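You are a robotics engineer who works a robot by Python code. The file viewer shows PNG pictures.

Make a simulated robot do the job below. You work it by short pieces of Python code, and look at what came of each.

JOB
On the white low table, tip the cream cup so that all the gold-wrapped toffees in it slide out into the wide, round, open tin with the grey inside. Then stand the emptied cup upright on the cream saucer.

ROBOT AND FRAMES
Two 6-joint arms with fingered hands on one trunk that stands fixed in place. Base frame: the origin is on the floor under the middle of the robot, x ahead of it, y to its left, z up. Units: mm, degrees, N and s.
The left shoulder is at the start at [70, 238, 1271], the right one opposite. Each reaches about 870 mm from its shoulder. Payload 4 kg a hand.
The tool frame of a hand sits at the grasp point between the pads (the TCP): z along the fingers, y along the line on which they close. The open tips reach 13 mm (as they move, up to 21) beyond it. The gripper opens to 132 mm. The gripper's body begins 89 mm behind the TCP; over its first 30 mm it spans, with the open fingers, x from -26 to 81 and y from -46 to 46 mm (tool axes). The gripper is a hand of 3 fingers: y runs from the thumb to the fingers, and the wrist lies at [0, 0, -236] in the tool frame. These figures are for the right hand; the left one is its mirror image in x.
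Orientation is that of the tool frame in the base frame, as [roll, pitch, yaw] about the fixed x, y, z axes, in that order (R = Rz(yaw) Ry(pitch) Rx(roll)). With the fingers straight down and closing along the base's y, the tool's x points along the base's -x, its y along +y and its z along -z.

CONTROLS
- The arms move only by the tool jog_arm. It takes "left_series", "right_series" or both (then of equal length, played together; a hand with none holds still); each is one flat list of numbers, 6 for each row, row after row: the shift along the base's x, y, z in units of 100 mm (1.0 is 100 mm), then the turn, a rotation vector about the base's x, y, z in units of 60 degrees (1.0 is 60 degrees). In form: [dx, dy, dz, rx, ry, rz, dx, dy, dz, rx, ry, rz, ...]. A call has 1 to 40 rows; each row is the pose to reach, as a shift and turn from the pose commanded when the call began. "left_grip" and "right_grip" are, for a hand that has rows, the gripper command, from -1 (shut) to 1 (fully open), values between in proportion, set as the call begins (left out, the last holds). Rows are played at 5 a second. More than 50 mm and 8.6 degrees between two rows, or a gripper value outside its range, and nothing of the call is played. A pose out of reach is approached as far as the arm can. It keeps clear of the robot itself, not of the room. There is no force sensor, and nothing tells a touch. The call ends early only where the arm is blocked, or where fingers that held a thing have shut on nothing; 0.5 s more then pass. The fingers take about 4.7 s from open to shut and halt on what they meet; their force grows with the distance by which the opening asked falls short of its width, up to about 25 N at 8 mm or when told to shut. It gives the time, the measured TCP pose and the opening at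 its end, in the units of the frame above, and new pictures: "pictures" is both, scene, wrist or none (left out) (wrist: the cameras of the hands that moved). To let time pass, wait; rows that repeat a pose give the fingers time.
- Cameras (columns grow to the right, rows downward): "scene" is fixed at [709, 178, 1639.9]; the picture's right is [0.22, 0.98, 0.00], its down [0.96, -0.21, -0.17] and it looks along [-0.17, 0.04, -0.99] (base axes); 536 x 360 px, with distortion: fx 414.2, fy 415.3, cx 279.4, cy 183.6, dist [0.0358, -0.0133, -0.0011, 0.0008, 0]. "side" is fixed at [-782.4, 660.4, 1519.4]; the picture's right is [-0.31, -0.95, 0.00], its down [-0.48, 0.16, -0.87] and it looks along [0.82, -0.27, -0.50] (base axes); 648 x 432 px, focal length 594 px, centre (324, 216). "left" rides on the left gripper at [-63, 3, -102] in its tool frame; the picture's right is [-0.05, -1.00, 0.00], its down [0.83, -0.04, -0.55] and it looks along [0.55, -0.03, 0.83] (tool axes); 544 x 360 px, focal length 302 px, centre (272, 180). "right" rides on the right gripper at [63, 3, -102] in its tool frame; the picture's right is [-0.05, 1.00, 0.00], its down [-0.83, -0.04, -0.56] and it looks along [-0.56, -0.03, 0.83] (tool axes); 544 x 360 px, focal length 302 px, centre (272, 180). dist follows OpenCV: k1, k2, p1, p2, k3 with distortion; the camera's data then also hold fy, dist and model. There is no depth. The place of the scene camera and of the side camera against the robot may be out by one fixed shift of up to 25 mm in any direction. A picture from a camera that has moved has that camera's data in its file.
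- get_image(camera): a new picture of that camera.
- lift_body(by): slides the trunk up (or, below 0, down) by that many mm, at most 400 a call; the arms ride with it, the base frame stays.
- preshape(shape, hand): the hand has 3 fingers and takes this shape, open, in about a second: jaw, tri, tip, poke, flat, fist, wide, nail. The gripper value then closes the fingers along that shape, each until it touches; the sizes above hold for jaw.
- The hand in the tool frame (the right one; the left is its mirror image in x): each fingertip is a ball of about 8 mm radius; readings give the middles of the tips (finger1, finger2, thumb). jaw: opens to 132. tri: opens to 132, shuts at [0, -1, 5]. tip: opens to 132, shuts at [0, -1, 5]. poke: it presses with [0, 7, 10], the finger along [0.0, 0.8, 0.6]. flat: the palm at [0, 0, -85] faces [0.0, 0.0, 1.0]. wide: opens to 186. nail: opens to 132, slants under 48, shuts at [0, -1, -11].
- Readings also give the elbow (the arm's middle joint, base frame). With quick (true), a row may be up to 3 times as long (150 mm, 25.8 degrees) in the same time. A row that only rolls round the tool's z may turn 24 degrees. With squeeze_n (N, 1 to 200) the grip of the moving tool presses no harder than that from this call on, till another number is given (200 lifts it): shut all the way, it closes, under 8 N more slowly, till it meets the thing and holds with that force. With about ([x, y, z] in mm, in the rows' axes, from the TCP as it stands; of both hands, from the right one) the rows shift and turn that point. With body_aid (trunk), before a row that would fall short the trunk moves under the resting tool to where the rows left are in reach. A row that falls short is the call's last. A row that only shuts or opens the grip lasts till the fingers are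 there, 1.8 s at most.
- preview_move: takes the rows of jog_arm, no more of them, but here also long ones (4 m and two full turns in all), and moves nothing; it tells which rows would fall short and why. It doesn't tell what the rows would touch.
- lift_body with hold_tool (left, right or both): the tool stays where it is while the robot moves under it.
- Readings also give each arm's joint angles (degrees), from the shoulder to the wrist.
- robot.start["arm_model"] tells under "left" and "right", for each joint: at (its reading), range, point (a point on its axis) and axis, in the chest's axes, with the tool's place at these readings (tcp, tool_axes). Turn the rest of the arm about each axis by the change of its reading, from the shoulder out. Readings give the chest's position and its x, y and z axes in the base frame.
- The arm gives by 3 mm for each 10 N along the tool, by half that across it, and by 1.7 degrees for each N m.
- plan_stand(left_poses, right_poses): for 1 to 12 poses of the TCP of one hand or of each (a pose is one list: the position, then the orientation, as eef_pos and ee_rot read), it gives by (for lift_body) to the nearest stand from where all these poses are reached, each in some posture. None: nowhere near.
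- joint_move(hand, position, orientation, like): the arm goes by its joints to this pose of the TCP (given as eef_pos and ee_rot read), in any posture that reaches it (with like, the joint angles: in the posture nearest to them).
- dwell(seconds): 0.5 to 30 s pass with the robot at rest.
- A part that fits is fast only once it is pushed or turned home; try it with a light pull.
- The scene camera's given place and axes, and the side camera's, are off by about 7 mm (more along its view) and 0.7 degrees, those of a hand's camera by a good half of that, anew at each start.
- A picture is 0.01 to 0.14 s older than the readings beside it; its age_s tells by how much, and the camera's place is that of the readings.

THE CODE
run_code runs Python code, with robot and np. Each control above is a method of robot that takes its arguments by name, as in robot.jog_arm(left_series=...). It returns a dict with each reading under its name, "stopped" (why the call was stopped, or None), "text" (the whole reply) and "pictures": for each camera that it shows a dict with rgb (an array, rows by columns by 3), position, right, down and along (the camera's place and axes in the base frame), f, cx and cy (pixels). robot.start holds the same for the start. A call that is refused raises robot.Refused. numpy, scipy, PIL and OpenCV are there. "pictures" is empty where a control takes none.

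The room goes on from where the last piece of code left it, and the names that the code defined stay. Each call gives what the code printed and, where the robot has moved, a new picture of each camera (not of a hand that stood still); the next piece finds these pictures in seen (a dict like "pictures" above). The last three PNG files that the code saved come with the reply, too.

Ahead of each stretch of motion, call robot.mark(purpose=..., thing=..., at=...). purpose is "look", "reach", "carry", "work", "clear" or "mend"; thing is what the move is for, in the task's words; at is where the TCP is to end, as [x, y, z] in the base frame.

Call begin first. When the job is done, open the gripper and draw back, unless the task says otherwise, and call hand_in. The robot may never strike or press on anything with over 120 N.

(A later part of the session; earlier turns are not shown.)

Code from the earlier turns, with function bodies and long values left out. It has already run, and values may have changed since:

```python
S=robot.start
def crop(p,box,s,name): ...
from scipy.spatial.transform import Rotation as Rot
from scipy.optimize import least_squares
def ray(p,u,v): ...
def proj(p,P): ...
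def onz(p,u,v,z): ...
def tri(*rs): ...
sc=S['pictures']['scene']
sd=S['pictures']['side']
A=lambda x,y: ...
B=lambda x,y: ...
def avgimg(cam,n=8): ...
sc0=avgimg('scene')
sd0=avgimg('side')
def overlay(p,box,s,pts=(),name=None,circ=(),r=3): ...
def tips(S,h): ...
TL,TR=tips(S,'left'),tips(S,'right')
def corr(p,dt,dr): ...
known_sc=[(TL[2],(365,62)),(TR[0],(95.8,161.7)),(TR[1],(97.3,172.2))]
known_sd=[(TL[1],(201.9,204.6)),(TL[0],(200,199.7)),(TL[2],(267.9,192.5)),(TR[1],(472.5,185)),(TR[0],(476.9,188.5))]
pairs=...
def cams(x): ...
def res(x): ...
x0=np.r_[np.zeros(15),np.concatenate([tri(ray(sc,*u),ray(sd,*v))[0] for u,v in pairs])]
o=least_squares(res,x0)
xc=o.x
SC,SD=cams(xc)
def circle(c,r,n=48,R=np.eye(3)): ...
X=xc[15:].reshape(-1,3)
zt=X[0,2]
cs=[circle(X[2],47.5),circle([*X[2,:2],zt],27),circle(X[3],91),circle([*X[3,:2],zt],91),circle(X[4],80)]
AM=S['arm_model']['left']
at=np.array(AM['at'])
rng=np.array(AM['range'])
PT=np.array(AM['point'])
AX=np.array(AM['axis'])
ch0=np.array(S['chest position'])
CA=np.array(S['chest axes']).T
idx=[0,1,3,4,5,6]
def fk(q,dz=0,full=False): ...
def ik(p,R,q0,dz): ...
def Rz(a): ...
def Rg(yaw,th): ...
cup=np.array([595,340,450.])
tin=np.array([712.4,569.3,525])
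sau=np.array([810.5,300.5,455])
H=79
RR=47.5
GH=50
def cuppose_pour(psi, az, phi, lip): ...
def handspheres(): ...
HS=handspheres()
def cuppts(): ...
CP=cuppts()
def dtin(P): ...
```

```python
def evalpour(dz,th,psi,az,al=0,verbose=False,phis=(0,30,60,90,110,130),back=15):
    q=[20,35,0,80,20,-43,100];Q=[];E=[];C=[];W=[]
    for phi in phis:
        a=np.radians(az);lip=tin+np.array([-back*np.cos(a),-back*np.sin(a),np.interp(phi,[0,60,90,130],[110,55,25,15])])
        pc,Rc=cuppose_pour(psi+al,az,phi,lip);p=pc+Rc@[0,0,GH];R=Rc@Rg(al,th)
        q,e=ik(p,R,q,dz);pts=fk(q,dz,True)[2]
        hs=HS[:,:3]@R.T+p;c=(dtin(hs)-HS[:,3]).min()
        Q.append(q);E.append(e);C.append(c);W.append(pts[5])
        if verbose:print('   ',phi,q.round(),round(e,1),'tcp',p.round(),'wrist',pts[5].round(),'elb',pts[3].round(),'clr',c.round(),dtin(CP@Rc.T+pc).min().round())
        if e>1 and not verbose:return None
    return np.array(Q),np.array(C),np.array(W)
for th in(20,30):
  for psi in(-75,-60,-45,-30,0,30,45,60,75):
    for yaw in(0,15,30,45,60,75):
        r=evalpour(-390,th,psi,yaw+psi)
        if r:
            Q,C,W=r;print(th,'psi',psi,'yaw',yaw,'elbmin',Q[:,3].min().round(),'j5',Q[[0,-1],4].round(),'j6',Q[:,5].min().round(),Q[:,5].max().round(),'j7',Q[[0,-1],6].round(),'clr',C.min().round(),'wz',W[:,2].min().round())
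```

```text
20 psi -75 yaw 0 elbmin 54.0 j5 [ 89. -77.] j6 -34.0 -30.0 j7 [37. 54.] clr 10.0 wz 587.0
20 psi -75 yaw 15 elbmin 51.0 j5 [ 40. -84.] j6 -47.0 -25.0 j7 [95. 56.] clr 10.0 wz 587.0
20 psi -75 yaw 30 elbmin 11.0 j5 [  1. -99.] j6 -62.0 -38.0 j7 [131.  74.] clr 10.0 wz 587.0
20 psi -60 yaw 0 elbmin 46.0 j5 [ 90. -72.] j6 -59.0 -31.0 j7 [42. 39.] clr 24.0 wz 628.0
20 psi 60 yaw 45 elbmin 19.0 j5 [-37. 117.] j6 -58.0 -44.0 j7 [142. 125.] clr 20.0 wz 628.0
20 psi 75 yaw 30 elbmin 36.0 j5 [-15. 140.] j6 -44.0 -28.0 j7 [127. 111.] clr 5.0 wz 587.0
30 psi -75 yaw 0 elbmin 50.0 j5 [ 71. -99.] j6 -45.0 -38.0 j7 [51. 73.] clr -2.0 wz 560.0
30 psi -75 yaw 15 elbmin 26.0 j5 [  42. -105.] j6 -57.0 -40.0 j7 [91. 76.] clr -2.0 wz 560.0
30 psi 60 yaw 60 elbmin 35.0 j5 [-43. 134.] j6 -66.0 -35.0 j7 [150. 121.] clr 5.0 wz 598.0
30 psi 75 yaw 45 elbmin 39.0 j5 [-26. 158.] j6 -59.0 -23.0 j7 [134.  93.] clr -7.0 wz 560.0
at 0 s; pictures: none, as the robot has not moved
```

```python
TH=20;DZ=-400
print('handle tip',[onz(SC,300+352/14,165+168/14,z) for z in(500,510,520)])
G=Rg(0,TH)
def pourpose(yaw,th2,rho,lipfun,G=G,g=np.array([0,0,GH])):
    R=Rg(yaw,th2)@Rz(rho);Rc=R@G.T;u=Rc[:,2];phi=np.degrees(np.arccos(u[2]))
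    d=np.array([0,0,-1.])+u*u[2]
    d=d/np.linalg.norm(d) if np.linalg.norm(d)>1e-6 else Rc@[0,-1,0]
    pc=lipfun(phi)-u*H-d*RR
    return pc+Rc@g,R,phi,pc,Rc,d
for yaw in(0,10):
  q=[20,35,0,80,20,-43,100]
  for rho in(1,30,60,90,105,120,135,150,165):
    p,R,phi,pc,Rc,d=pourpose(yaw,20,rho,lambda f:tin+[0,15,np.interp(f,[0,60,90,130],[110,55,25,15])])
    q,e=ik(p,R,q,DZ);pts=fk(q,DZ,True)[2];hs=HS[:,:3]@R.T+p
    print(yaw,rho,round(phi),q.round(),round(e,1),'tcp',p.round(),'u',Rc[:,2],'lipdir',Rc.T@d,'clr',(dtin(hs)-HS[:,3]).min().round(),dtin(CP@Rc.T+pc).min().round())
def state(r,h='left'):return np.array(r[h+'_eef_pos'],float),Rot.from_euler('xyz',r[h+'_ee_rot'],degrees=True).as_matrix()
def rows(poses,p0,R0):
    out=[];pp,RP=p0,R0;mx=[0,0]
    for p,R in poses:
        out+=list((p-p0)/100)+list(Rot.from_matrix(R@R0.T).as_rotvec(degrees=True)/60)
        mx=[max(mx[0],np.linalg.norm(p-pp)),max(mx[1],np.degrees(Rot.from_matrix(R@RP.T).magnitude()))];pp,RP=p,R
    print('rows',len(poses),'max step',np.round(mx,1));return [float(v) for v in out]
ease=lambda t:t*t*(3-2*t)
pre=cup+[0,0,GH]-G[:,2]*90+[0,0,15]
qpre,e=ik(pre,G,[-28,38,0,125,-10,-29,137],DZ);print(pre,qpre,e)
p0,R0=state(S)
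from scipy.spatial.transform import Slerp
sl=Slerp([0,1],Rot.from_matrix([R0,G]));N=14;path1=[];q=at.copy()
for t in ease(np.arange(1,N+1)/N):
    R=sl(t).as_matrix();w0=p0-R0[:,2]*236;w1=pre-[0,0,DZ]-G[:,2]*236
    p=p0+(pre-[0,0,DZ]-p0)*t;path1.append((p,R));q,e=ik(p,R,q-[0,3,0,0,0,0,0],0);print(p.round(),q.round(),round(e,1))
print(robot.preview_move(left_series=rows(path1,p0,R0))['text'])
```

```text
handle tip [array([517.67, 342.11, 500.  ]), array([519.28, 340.7 , 510.  ]), array([520.88, 339.3 , 520.  ])]
0 1 1 [ 34.  45.   0.  48.  87. -35.  34.] 0.0 tcp [713. 632. 606.] u [-0.   -0.02  1.  ] lipdir [ 0. -1.  0.] clr 61.0 31.0
0 30 28 [ 37.  45.   0.  44.  88. -36.   1.] 0.0 tcp [717. 640. 606.] u [-0.04 -0.47  0.88] lipdir [ 0.09 -1.    0.  ] clr 69.0 30.0
0 60 56 [ 38.  44.   0.  44.  86. -36. -28.] 0.0 tcp [722. 634. 607.] u [-0.16 -0.81  0.56] lipdir [ 0.19 -0.98  0.  ] clr 48.0 32.0
0 90 83 [ 35.  43.   0.  49.  83. -34. -53.] 0.0 tcp [724. 617. 600.] u [-0.32 -0.94  0.12] lipdir [ 0.32 -0.95  0.  ] clr 32.0 39.0
0 105 96 [ 32.  43.   0.  53.  81. -33. -64.] 0.0 tcp [722. 606. 599.] u [-0.4  -0.91 -0.11] lipdir [ 0.41 -0.91 -0.  ] clr 31.0 45.0
0 120 109 [ 29.  44.   0.  57.  78. -32. -74.] 0.0 tcp [719. 595. 600.] u [-0.48 -0.81 -0.32] lipdir [ 0.51 -0.86 -0.  ] clr 35.0 56.0
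0 135 120 [ 26.  44.   0.  61.  76. -31. -85.] 0.0 tcp [713. 585. 598.] u [-0.55 -0.66 -0.51] lipdir [ 0.64 -0.77 -0.  ] clr 39.0 55.0
0 150 130 [ 23.  45.   0.  65.  75. -30. -97.] 0.0 tcp [706. 579. 595.] u [-0.6  -0.47 -0.65] lipdir [ 0.79 -0.62 -0.  ] clr 43.0 51.0
0 165 137 [  21.   46.    0.   66.   76.  -29. -111.] 0.0 tcp [698. 579. 594.] u [-0.63 -0.24 -0.74] lipdir [ 0.93 -0.36 -0.  ] clr 42.0 47.0
10 1 1 [ 26.  46.   0.  62.  61. -27.  67.] 0.0 tcp [704. 632. 606.] u [ 0.   -0.02  1.  ] lipdir [ 0. -1.  0.] clr 61.0 31.0
10 30 28 [ 28.  45.   0.  59.  64. -27.  34.] 0.0 tcp [708. 640. 606.] u [ 0.04 -0.47  0.88] lipdir [ 0.09 -1.    0.  ] clr 70.0 30.0
10 60 56 [ 29.  44.   0.  58.  62. -27.   4.] 0.0 tcp [713. 635. 607.] u [-0.02 -0.83  0.56] lipdir [ 0.19 -0.98  0.  ] clr 49.0 32.0
10 90 83 [ 28.  43.   0.  60.  57. -27. -22.] 0.0 tcp [718. 618. 600.] u [-0.15 -0.98  0.12] lipdir [ 0.32 -0.95  0.  ] clr 34.0 39.0
10 105 96 [ 27.  42.   0.  63.  54. -27. -33.] 0.0 tcp [718. 607. 599.] u [-0.24 -0.96 -0.11] lipdir [ 0.41 -0.91 -0.  ] clr 32.0 45.0
10 120 109 [ 25.  42.   0.  66.  50. -27. -43.] 0.0 tcp [717. 596. 600.] u [-0.33 -0.89 -0.32] lipdir [ 0.51 -0.86 -0.  ] clr 36.0 55.0
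10 135 120 [ 23.  42.   0.  69.  46. -27. -53.] 0.0 tcp [713. 585. 598.] u [-0.42 -0.75 -0.51] lipdir [ 0.64 -0.77 -0.  ] clr 40.0 57.0
10 150 130 [ 21.  42.   0.  72.  44. -27. -65.] 0.0 tcp [707. 578. 595.] u [-0.51 -0.57 -0.65] lipdir [ 0.79 -0.62 -0.  ] clr 43.0 53.0
10 165 137 [ 19.  43.   0.  74.  43. -27. -77.] 0.0 tcp [699. 576. 594.] u [-0.58 -0.35 -0.74] lipdir [ 0.93 -0.36 -0.  ] clr 40.0 48.0
[510.43 340.   545.78] [-25.95  39.12   0.   125.82  -7.21 -31.41 135.13] 2.5513183336496344e-13
[377. 492. 878.] [-22.  83.   0. 107.  77. -70. 108.] 0.0
[383. 486. 881.] [-27.  90.   0. 109.  79. -61. 112.] 2.9
[391. 476. 885.] [-27.  90.   0. 111.  76. -58. 115.] 8.6
[402. 464. 891.] [-28.  90.   0. 114.  70. -54. 121.] 14.7
[415. 450. 897.] [-29.  90.   0. 118.  62. -49. 129.] 19.4
[428. 434. 904.] [-31.  90.   0. 121.  50. -45. 139.] 21.4
[443. 417. 911.] [-34.  90.   0. 125.  34. -41. 153.] 19.1
[457. 401. 919.] [-38.  90.   0. 127.  16. -39. 167.] 12.2
[471. 385. 926.] [-38.  85.   0. 129.   3. -39. 172.] 2.0
[484. 371. 932.] [-32.  65.   0. 129.   3. -40. 153.] 0.0
[494. 358. 938.] [-29.  53.   0. 128.  -1. -38. 144.] 0.0
[503. 349. 942.] [-27.  45.   0. 127.  -4. -35. 139.] 0.0
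[508. 342. 945.] [-26.  41.   0. 126.  -6. -32. 136.] 0.0
[510. 340. 946.] [-26.  39.   0. 126.  -7. -31. 135.] 0.0
rows 14 max step [23.   7.5]
left hand would fall short: row 2, 3, 4, 5, 6, 7, 8, 9, 10, 11, 12, 13, 14 (row 2: the arm can't take that pose from this posture; short by 8.0 mm and 3.0 degrees; another posture of the arm reaches the last pose; with body_aid the robot looks for a place from which the rows are in reach)
left fingertips at the last pose, as now bent (base frame): [[517.0, 415.0, 956.0], [508.0, 415.0, 933.0], [512.0, 266.0, 945.0]]
at 0 s; pictures: scene, side
```

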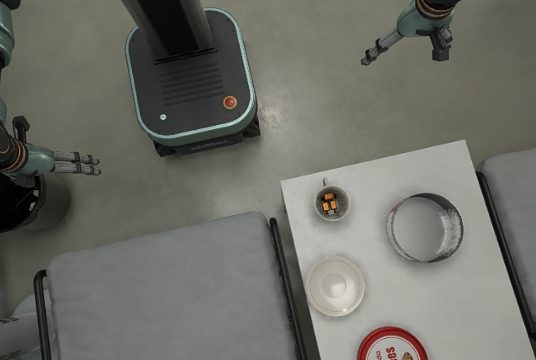

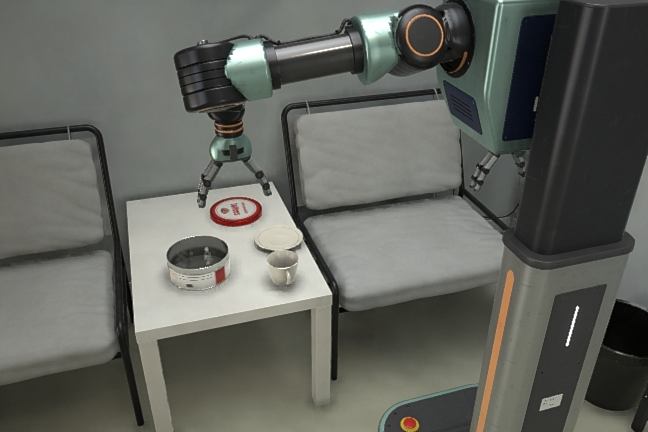

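```python
pre=cup+[0,0,GH]-G[:,2]*85+[0,0,15]
N=15;path1=[];q=at.copy();p1=pre-[0,0,DZ]
for s in np.arange(1,N+1)/N:
    t=ease(s);ty=1-(1-t)**1.9;tx=1-(1-t)**1.3
    R=sl(t).as_matrix();p=p0+(p1-p0)*[tx,ty,t];path1.append((p,R));q,e=ik(p,R,q-[0,3,0,0,0,0,0],0);print(p.round(),q.round(),round(e,1))
ser=rows(path1,p0,R0)
print(robot.preview_move(left_series=ser)['text'])
```

```text
[378. 491. 878.] [-21.  81.   0. 107.  75. -72. 108.] 0.0
[384. 481. 880.] [-24.  85.   0. 110.  76. -66. 111.] 0.0
[394. 465. 884.] [-27.  90.   0. 113.  75. -59. 117.] 1.1
[406. 447. 889.] [-28.  90.   0. 116.  70. -55. 123.] 2.2
[420. 427. 895.] [-29.  90.   0. 120.  62. -51. 130.] 1.8
[436. 408. 901.] [-27.  85.   0. 124.  52. -51. 135.] 0.0
[451. 390. 907.] [-24.  74.   0. 127.  42. -55. 134.] 0.0
[466. 374. 914.] [-23.  66.   0. 128.  32. -55. 133.] 0.0
[479. 361. 921.] [-23.  58.   0. 129.  23. -53. 132.] 0.0
[491. 352. 927.] [-23.  51.   0. 129.  16. -50. 130.] 0.0
[501. 346. 932.] [-23.  46.   0. 128.   9. -45. 129.] 0.0
[508. 342. 937.] [-24.  42.   0. 127.   4. -40. 129.] 0.0
[512. 340. 941.] [-24.  40.   0. 126.  -1. -35. 130.] 0.0
[515. 340. 943.] [-25.  38.   0. 125.  -4. -32. 132.] 0.0
[515. 340. 944.] [-25.  38.   0. 125.  -6. -31. 133.] 0.0
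rows 15 max step [25.5  7. ]
left hand would fall short: row 2, 3, 4, 5 (row 2: the arm can't take that pose from this posture; short by 7.0 mm and 2.0 degrees; another posture of the arm reaches the last pose; with body_aid the robot looks for a place from which the rows are in reach)
left fingertips at the last pose, as now bent (base frame): [[521.0, 415.0, 954.0], [513.0, 415.0, 932.0], [517.0, 266.0, 943.0]]
at 0 s; pictures: scene, side
```

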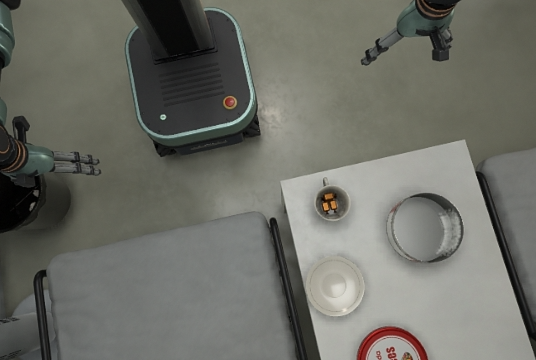

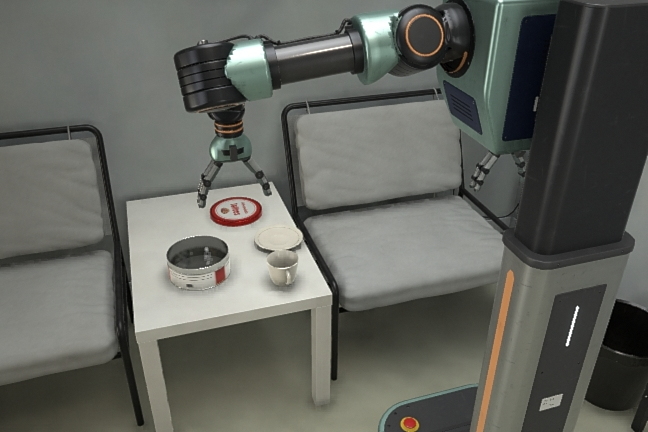

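```python
qpre,e=ik(pre,G,qpre,DZ)
for t in np.linspace(0,1,6):
    p,R=fk(at+(qpre-at)*t);print(p.round(),R[:,2])
eul=lambda R:[float(v) for v in Rot.from_matrix(R).as_euler('xyz',degrees=True)]
fl=lambda p:[float(v) for v in p]
robot.mark(purpose='reach',thing='cream cup',at=fl(cup+[0,0,GH]))
r=robot.joint_move(hand='left',position=fl(p1),orientation=eul(G),like=fl(qpre))
print(r['text'])
```

```text
[373. 496. 877.] [ 0. -0. -1.]
[405. 477. 850.] [ 0.22  0.03 -0.97]
[441. 447. 844.] [ 0.45  0.03 -0.89]
[474. 411. 859.] [ 0.66  0.02 -0.75]
[500. 374. 894.] [ 0.83  0.01 -0.56]
[515. 340. 944.] [ 0.94  0.   -0.34]
t: 3.4
left_eef_pos: [515.7, 340.4, 945.2]
left_ee_rot: [179.6, 70.1, 180.0]
left_finger_gap: 132.1
left_shape: jaw
left_fingertips: [[-11.9, 74.2, 4.5], [12.1, 73.9, 5.4], [-0.4, -74.8, 4.1]]
left_joint angles: [-25.0, 38.1, 0.0, 125.1, -6.5, -31.4, 133.5]
left_elbow: [-8.5, 434.0, 1031.5]
right_eef_pos: [432.5, -237.6, 773.3]
right_ee_rot: [-179.9, -0.1, 180.0]
right_finger_gap: 131.8
right_shape: jaw
right_fingertips: [[11.9, 74.5, 4.5], [-12.2, 74.1, 5.6], [0.1, -75.0, 4.2]]
right_joint angles: [3.5, 0.0, 0.0, 102.3, -0.1, -105.8, -90.0]
right_elbow: [120.3, -238.0, 953.2]
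trunk travel left (down, up): [-717.0, 223.0]
chest position: [1.8, 1.4, 1270.1]
chest axes: [[1.0, 0.0, -0.0014], [0.0, 1.0, -0.0006], [0.0014, 0.0006, 1.0]]
at 3 s; pictures: scene, left, side
```

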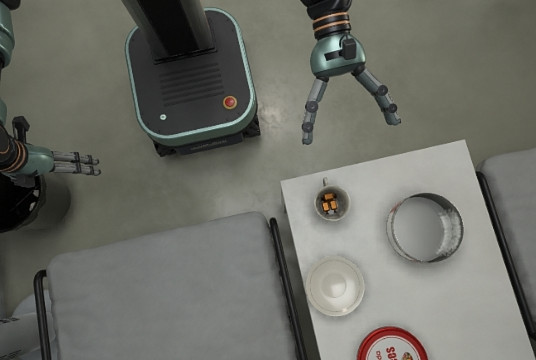

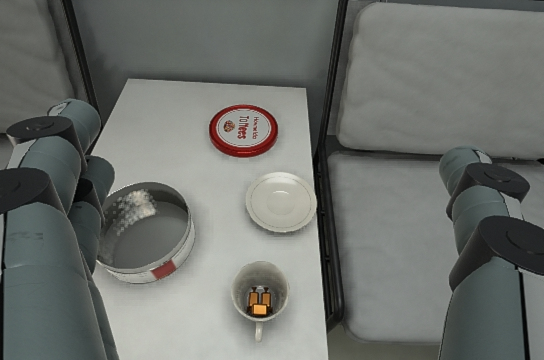

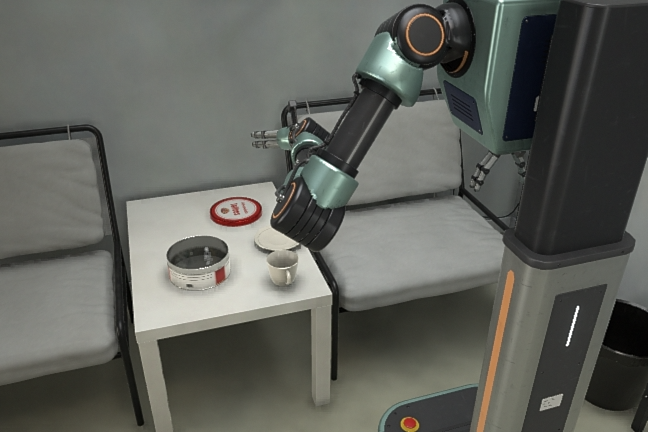

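```python
r1=r;L1=avgimg('left',4);sc1=avgimg('scene',4);sd1=avgimg('side',4)
def fixed(p,C):
    q=dict(C);q['rgb']=p['rgb'];return q
overlay(L1,(80,140,360,360),4,[[519,340.7,510]],'a.png',cs)
overlay(fixed(sc1,SC),(280,80,420,160),7,[tips(r,'left')],'b.png')
overlay(fixed(sd1,SD),(230,110,330,170),9,[tips(r,'left')],'c.png')
print(onz(L1,365,342,400),onz(L1,365,342,440))
```

```text
[536.87 137.69 400.  ] [530.9  150.61 440.  ]
at 3 s; pictures: a.png, b.png, c.png
```

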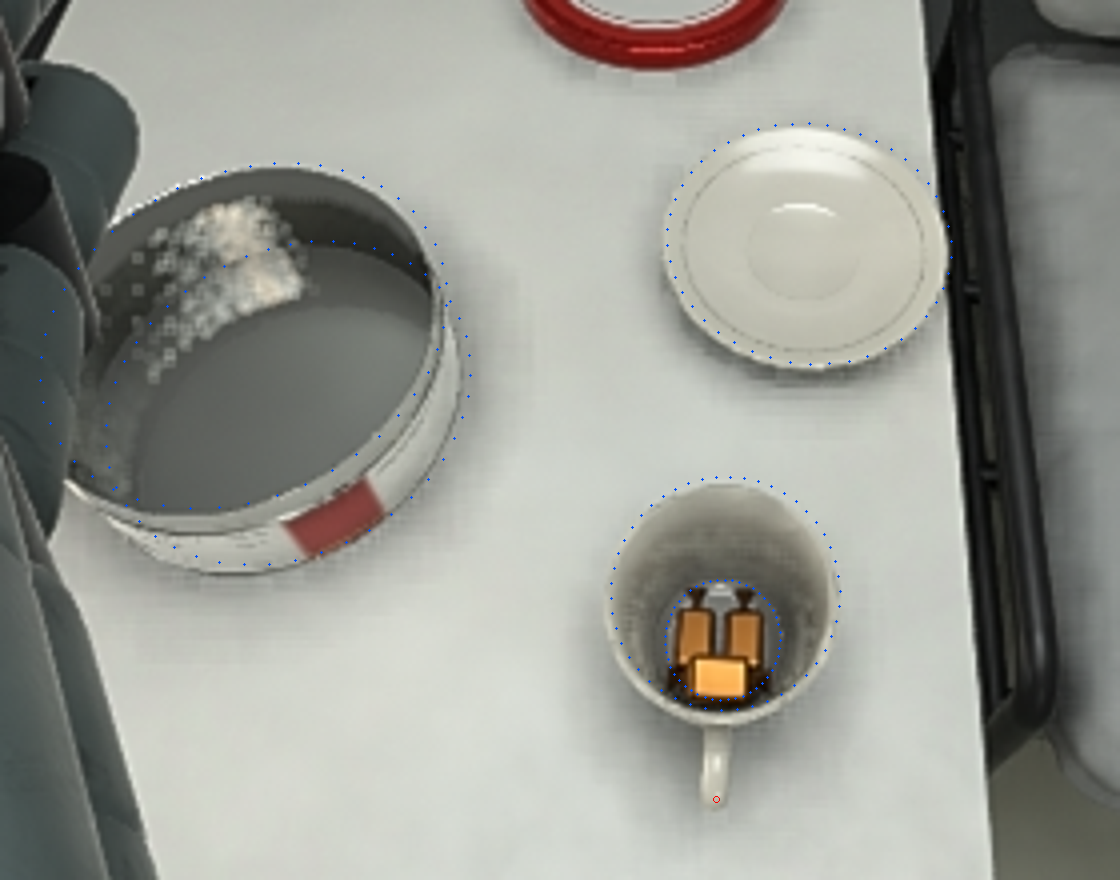

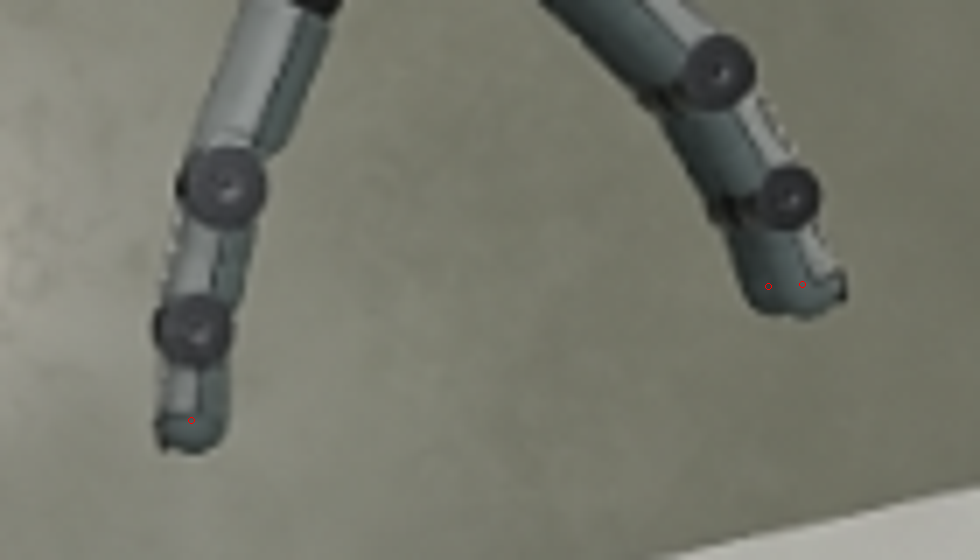

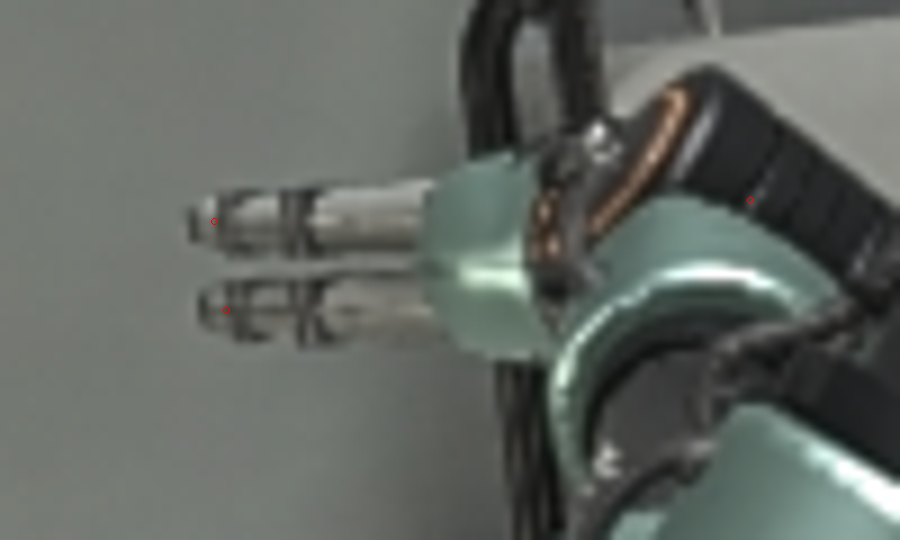

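```python
robot.mark(purpose='reach',thing='cream cup',at=fl(cup+[0,0,GH]))
r=robot.lift_body(by=-400)
print(r['text'])
r2=r;L2=avgimg('left',4)
overlay(L2,(130,60,410,330),4,[[519,340.7,510]],'a.png',cs)
```

```text
t: 8.6
left_eef_pos: [514.1, 338.5, 544.7]
left_ee_rot: [-179.9, 69.9, -179.9]
left_finger_gap: 132.1
left_shape: jaw
left_fingertips: [[-11.9, 74.2, 4.5], [12.1, 73.9, 5.4], [-0.4, -74.8, 4.1]]
left_joint angles: [-25.2, 38.6, 0.0, 125.4, -6.4, -31.5, 133.9]
left_elbow: [-12.5, 437.1, 634.4]
right_eef_pos: [432.5, -236.5, 373.4]
right_ee_rot: [-179.9, -0.1, 180.0]
right_finger_gap: 131.8
right_shape: jaw
right_fingertips: [[11.9, 74.5, 4.5], [-12.2, 74.1, 5.6], [0.1, -75.0, 4.2]]
right_joint angles: [3.5, -0.1, 0.0, 102.5, -0.1, -106.0, -90.0]
right_elbow: [122.0, -238.2, 554.5]
trunk travel left (down, up): [-317.0, 623.0]
chest position: [1.2, 0.9, 871.5]
chest axes: [[1.0, 0.0, -0.0014], [0.0, 1.0, -0.0006], [0.0014, 0.0006, 1.0]]
at 9 s; pictures: scene, right, left, side, a.png
```

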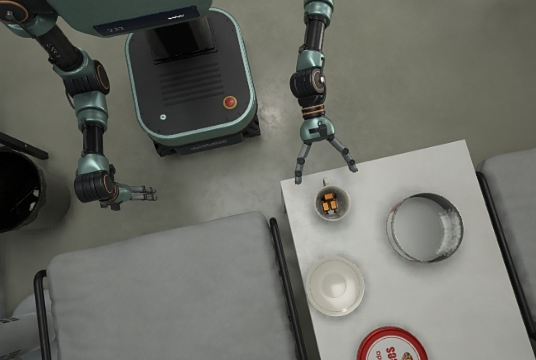

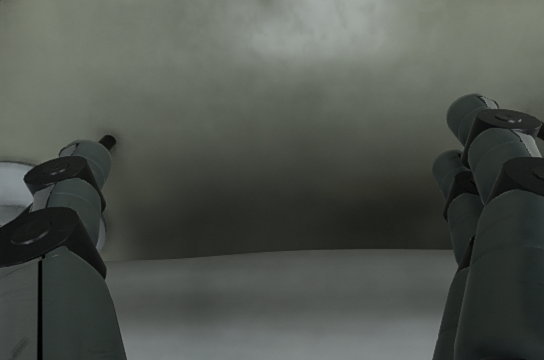

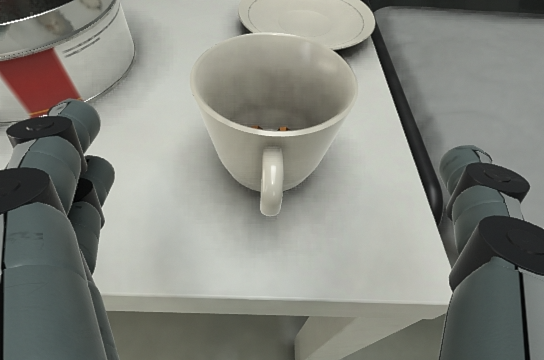

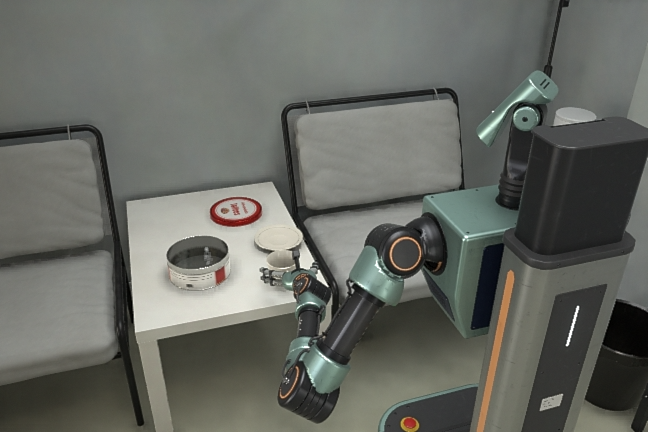

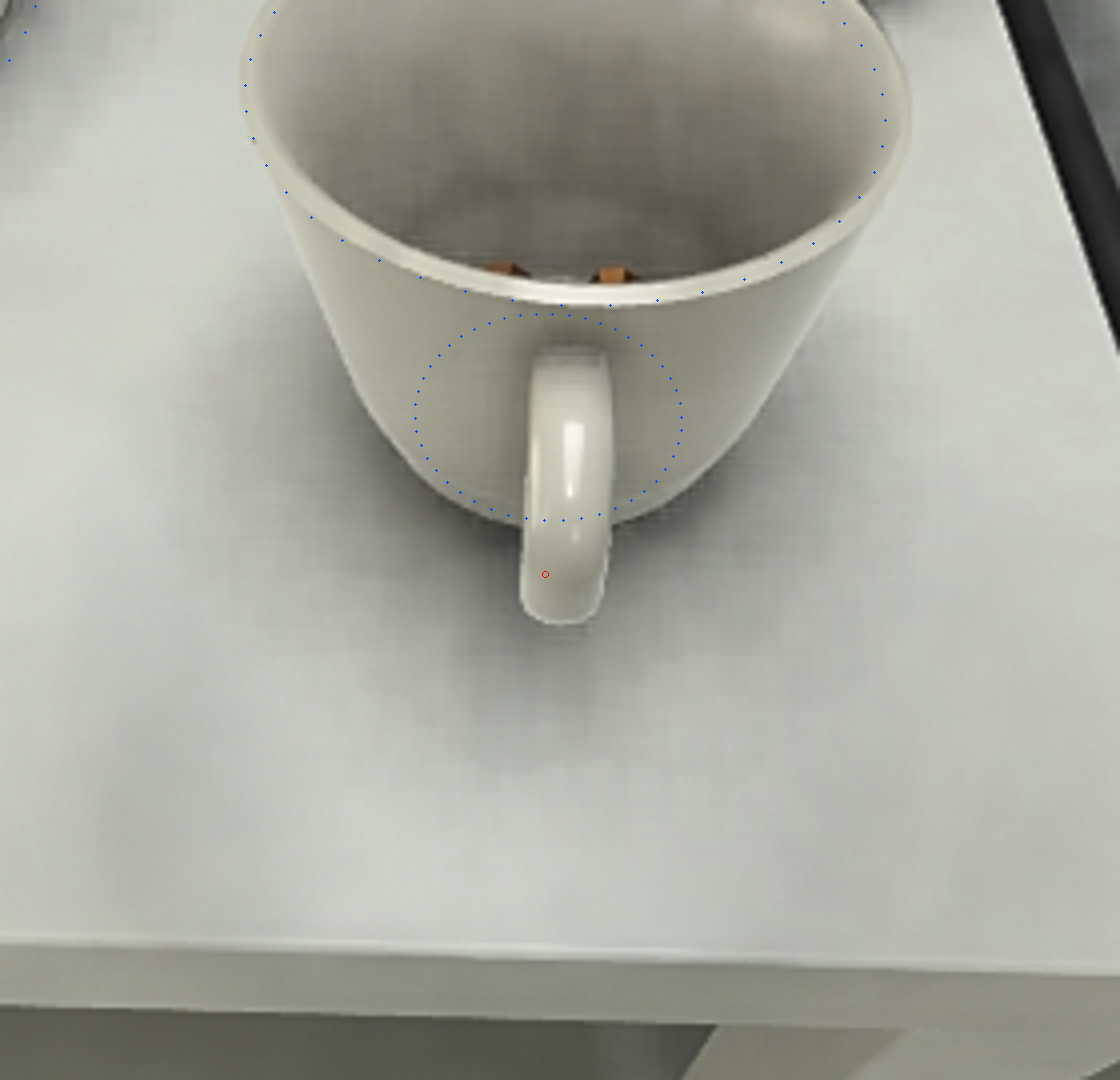

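```python
sc2=fixed(avgimg('scene',6),SC);sd2=fixed(avgimg('side',6),SD)
crop(L2,(180,20,370,230),5,'a.png')
overlay(L2,(0,70,544,230),3,[tips(r,'left')],'b.png')
overlay(sc2,(280,110,380,230),9,[tips(r,'left')],'c.png',cs)
```

```text
at 9 s; pictures: a.png, b.png, c.png
```

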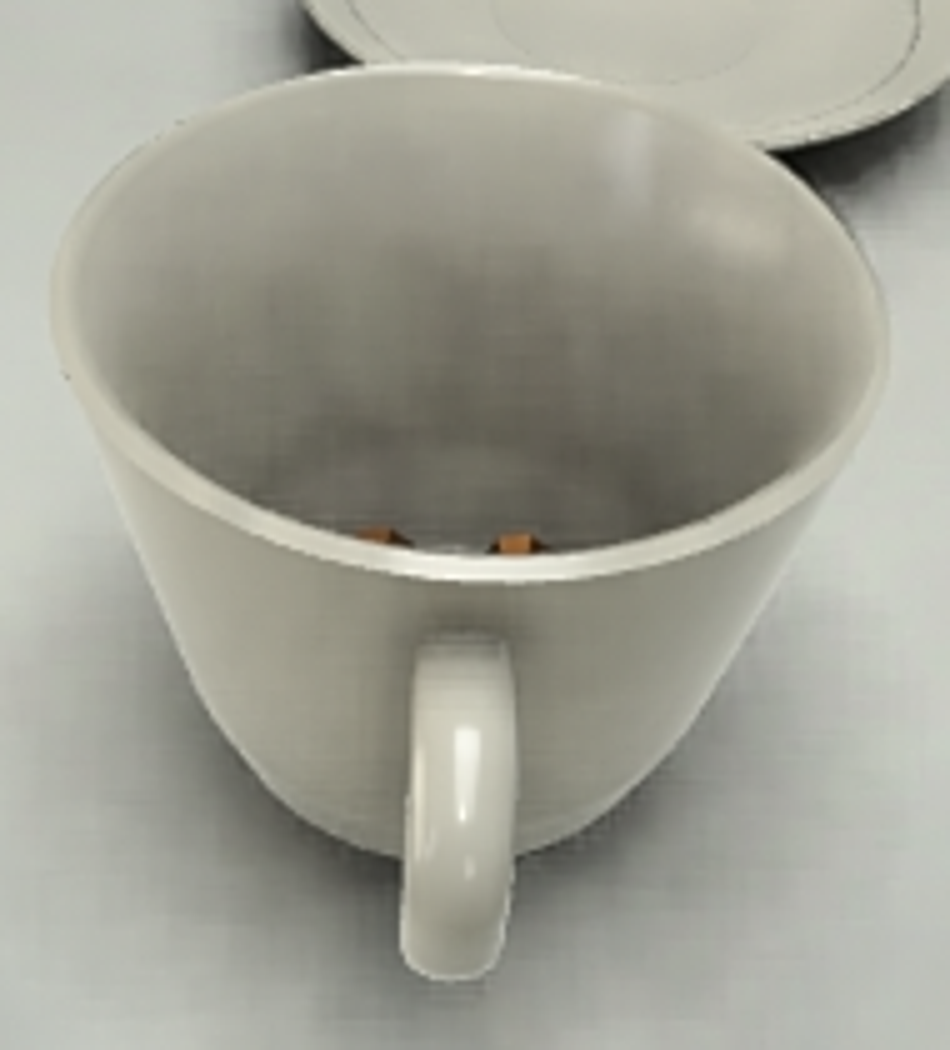

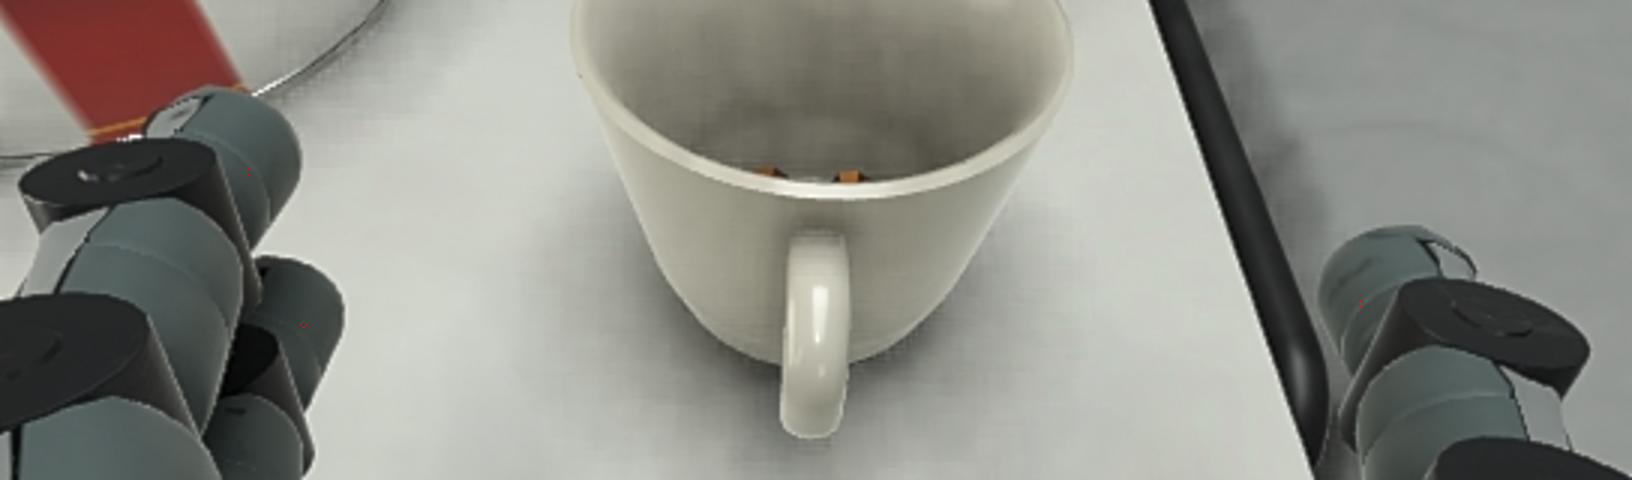

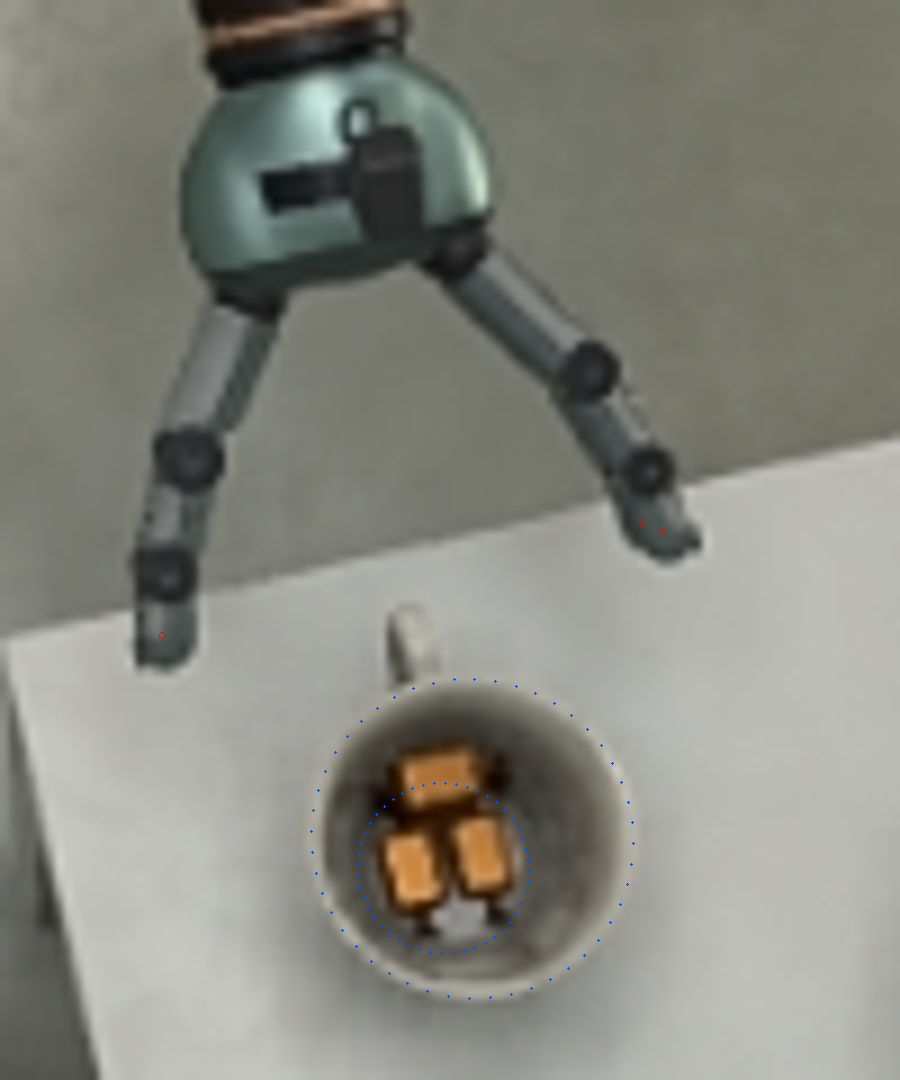

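```python
e2=[(180+x/5,20+y/5) for x,y in[(50,300),(95,190),(190,118),(320,72),(440,62),(600,80),(765,150),(850,240),(890,350),(845,465),(700,550),(510,582),(300,552),(140,465)]]
e1=[(80+x/4,140+y/4) for x,y in[(605,597),(838,600),(722,480),(720,726),(637,515),(805,515),(640,690),(802,690)]]
def fitc(obs,x0,fix={}):
    def f(x):
        o=[np.linalg.norm(onz(p,*u,x[2])[:2]-x[:2])-x[3] for p,E in obs for u in E]
        return np.r_[o,[(x[k]-v)*50 for k,v in fix.items()]]
    o=least_squares(f,x0);return o.x,np.abs(o.fun).max()
print(fitc([(L2,e2),(L1,e1)],[595,340,529,48]))
print(fitc([(L2,e2)],[595,340,529,48],{3:48.3}))
print('table edge',[onz(L2,130+x/4,60+y/4,450) for x,y in[(0,943),(1120,973)]])
print('handle',tri(ray(L2,130+563/4,60+620/4),ray(L1,80+715/4,140+808/4)))
p0,R0=state(r);gp=np.array([592.5,339,501.])
N=9;path=[(p0+(gp-p0)*[ease(s),ease(s),1-(1-ease(s))**1.3],G) for s in np.arange(1,N+1)/N]
ser=rows(path,p0,R0);print(robot.preview_move(left_series=ser)['text'])
```

```text
(array([590.34, 339.97, 534.32,  48.26]), np.float64(2.4700500091444155))
(array([591.16, 338.8 , 533.85,  48.3 ]), np.float64(1.1665546465785184))
table edge [array([488.02, 418.62, 450.  ]), array([489.27, 249.68, 450.  ])]
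handle (array([516.9, 339.5, 502.7]), [1.4, 1.4])
rows 9 max step [15.1  0.1]
every row is in reach
left fingertips at the last pose, as now bent (base frame): [[602.0, 414.0, 510.0], [594.0, 414.0, 487.0], [597.0, 265.0, 499.0]]
at 9 s; pictures: scene, side
```

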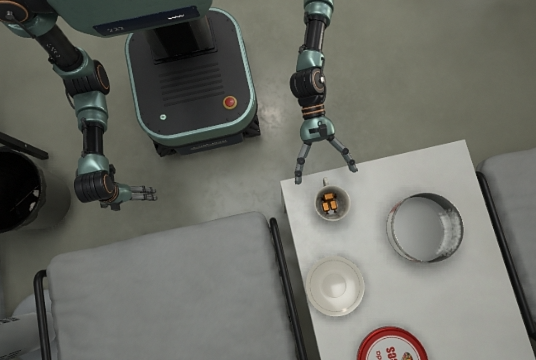

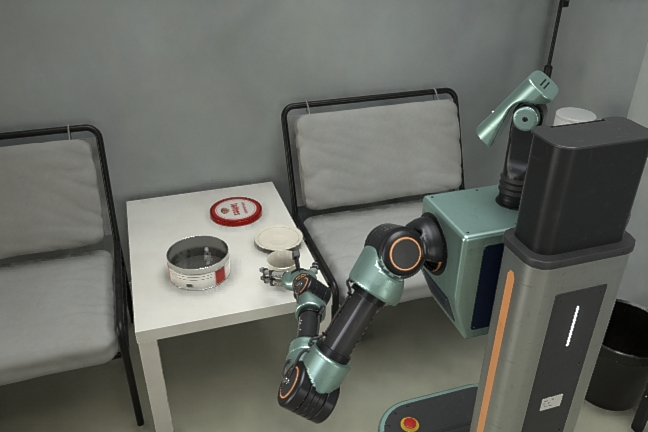

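```python
gp=np.array([591.5,339.3,501.])
N=8;path=[(p0+(gp-p0)*[ease(s),ease(s),1-(1-ease(s))**1.3],G) for s in np.arange(1,N+1)/N]
robot.mark(purpose='reach',thing='cream cup',at=fl(gp))
r=robot.jog_arm(left_series=rows(path,p0,R0),left_grip=0.7)
print(r['text']);r3=r
L3=avgimg('left',3);sc3=fixed(avgimg('scene',6),SC)
overlay(sc3,(285,140,375,235),10,[tips(r,'left')],'a.png',cs)
```

```text
rows 8 max step [16.8  0.1]
t: 10.7
left_eef_pos: [593.3, 341.1, 500.6]
left_ee_rot: [179.8, 70.0, -179.9]
left_finger_gap: 111.5
left_shape: jaw
left_fingertips: [[-11.5, 64.0, 4.9], [11.6, 64.1, 5.6], [-0.1, -64.2, 3.3]]
left_joint angles: [-8.8, 23.2, 0.0, 106.4, 9.4, -27.1, 104.4]
left_elbow: [52.5, 363.7, 573.3]
right_eef_pos: [431.5, -237.9, 372.9]
right_ee_rot: [-179.9, -0.1, 180.0]
right_finger_gap: 131.8
right_shape: jaw
right_fingertips: [[11.9, 74.5, 4.5], [-12.2, 74.1, 5.6], [0.1, -75.0, 4.2]]
right_joint angles: [3.5, 0.0, 0.0, 102.4, 0.0, -105.9, -90.0]
right_elbow: [119.0, -239.2, 553.5]
left joints allow a turn about the tool's z of: [270.0, -60.0]
trunk travel left (down, up): [-317.0, 623.0]
chest position: [1.4, 0.8, 871.7]
chest axes: [[1.0, 0.0, -0.0017], [0.0, 1.0, -0.0005], [0.0017, 0.0005, 1.0]]
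at 11 s; pictures: scene, left, side, a.png
```

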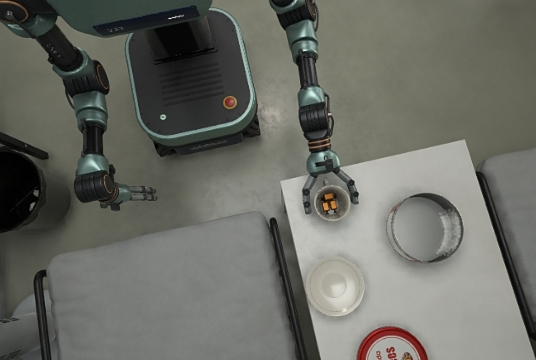

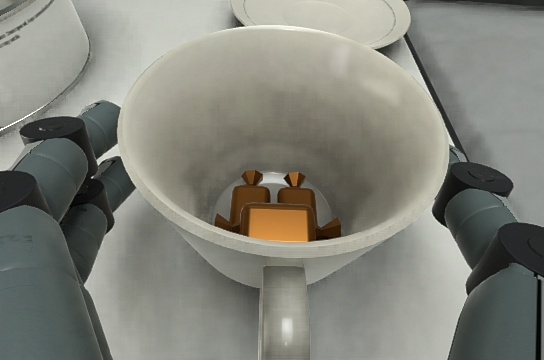

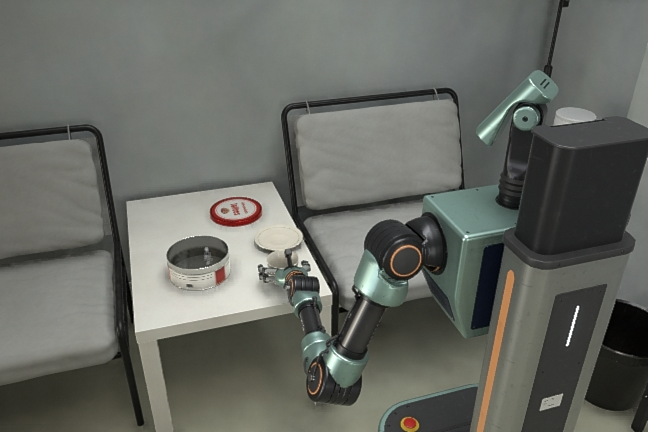

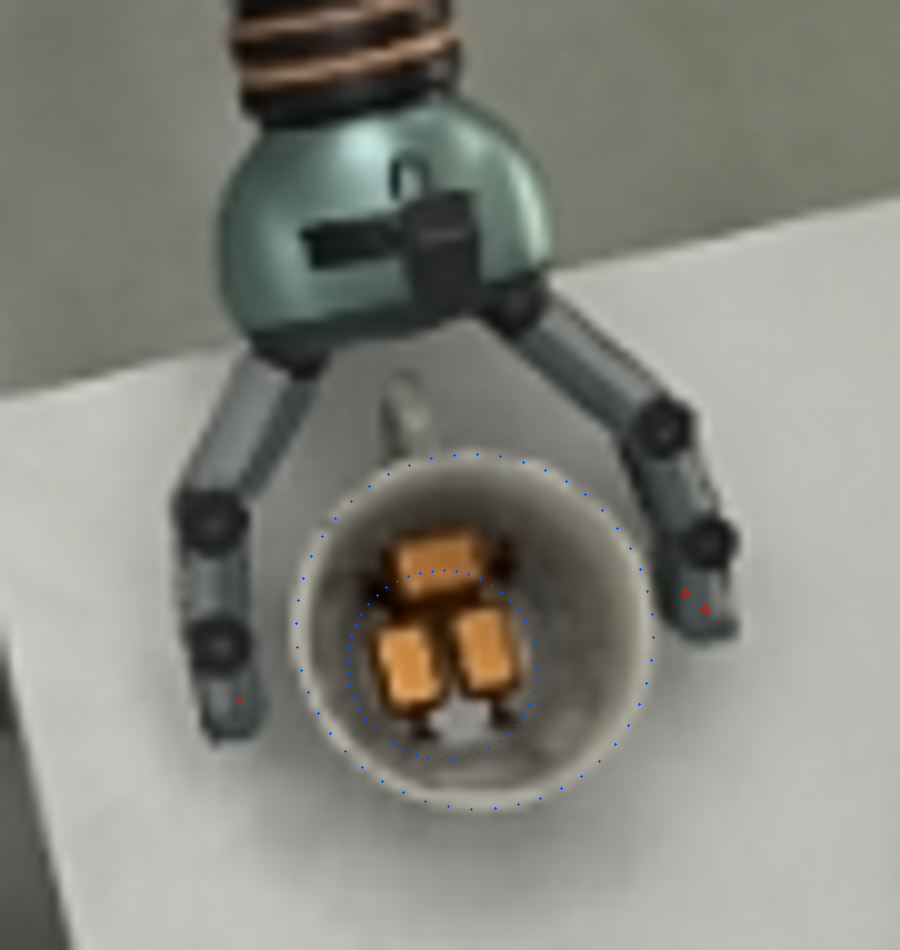

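```python
robot.mark(purpose='reach',thing='cream cup',at=fl(gp))
r=robot.jog_arm(left_series=[0]*6,left_grip=-1,squeeze_n=18)
print(r['text']);r4=r
L4=avgimg('left',3);sc4=fixed(avgimg('scene',6),SC)
overlay(sc4,(285,140,375,235),10,[tips(r,'left')],'a.png',cs)
crop(L4,(0,0,544,360),2,'b.png')
```

```text
t: 12.8
left_eef_pos: [593.4, 341.2, 500.2]
left_ee_rot: [179.8, 70.0, -179.9]
left_finger_gap: 76.9
left_shape: jaw
left_fingertips: [[-11.8, 47.5, 4.3], [12.1, 45.1, 4.7], [-0.1, -49.9, 3.8]]
left_joint angles: [-8.8, 23.2, 0.0, 106.4, 9.4, -27.0, 104.4]
left_elbow: [52.5, 363.7, 573.3]
right_eef_pos: [431.6, -238.0, 372.8]
right_ee_rot: [-179.9, -0.1, 180.0]
right_finger_gap: 131.8
right_shape: jaw
right_fingertips: [[11.9, 74.5, 4.5], [-12.2, 74.1, 5.6], [0.1, -75.0, 4.2]]
right_joint angles: [3.5, 0.0, 0.0, 102.4, 0.0, -105.9, -90.0]
right_elbow: [119.0, -239.2, 553.5]
left joints allow a turn about the tool's z of: [270.0, -60.0]
trunk travel left (down, up): [-317.0, 623.0]
chest position: [1.6, 0.8, 871.7]
chest axes: [[1.0, -0.0001, -0.0018], [0.0001, 1.0, -0.0005], [0.0018, 0.0005, 1.0]]
at 13 s; pictures: scene, left, side, a.png, b.png
```

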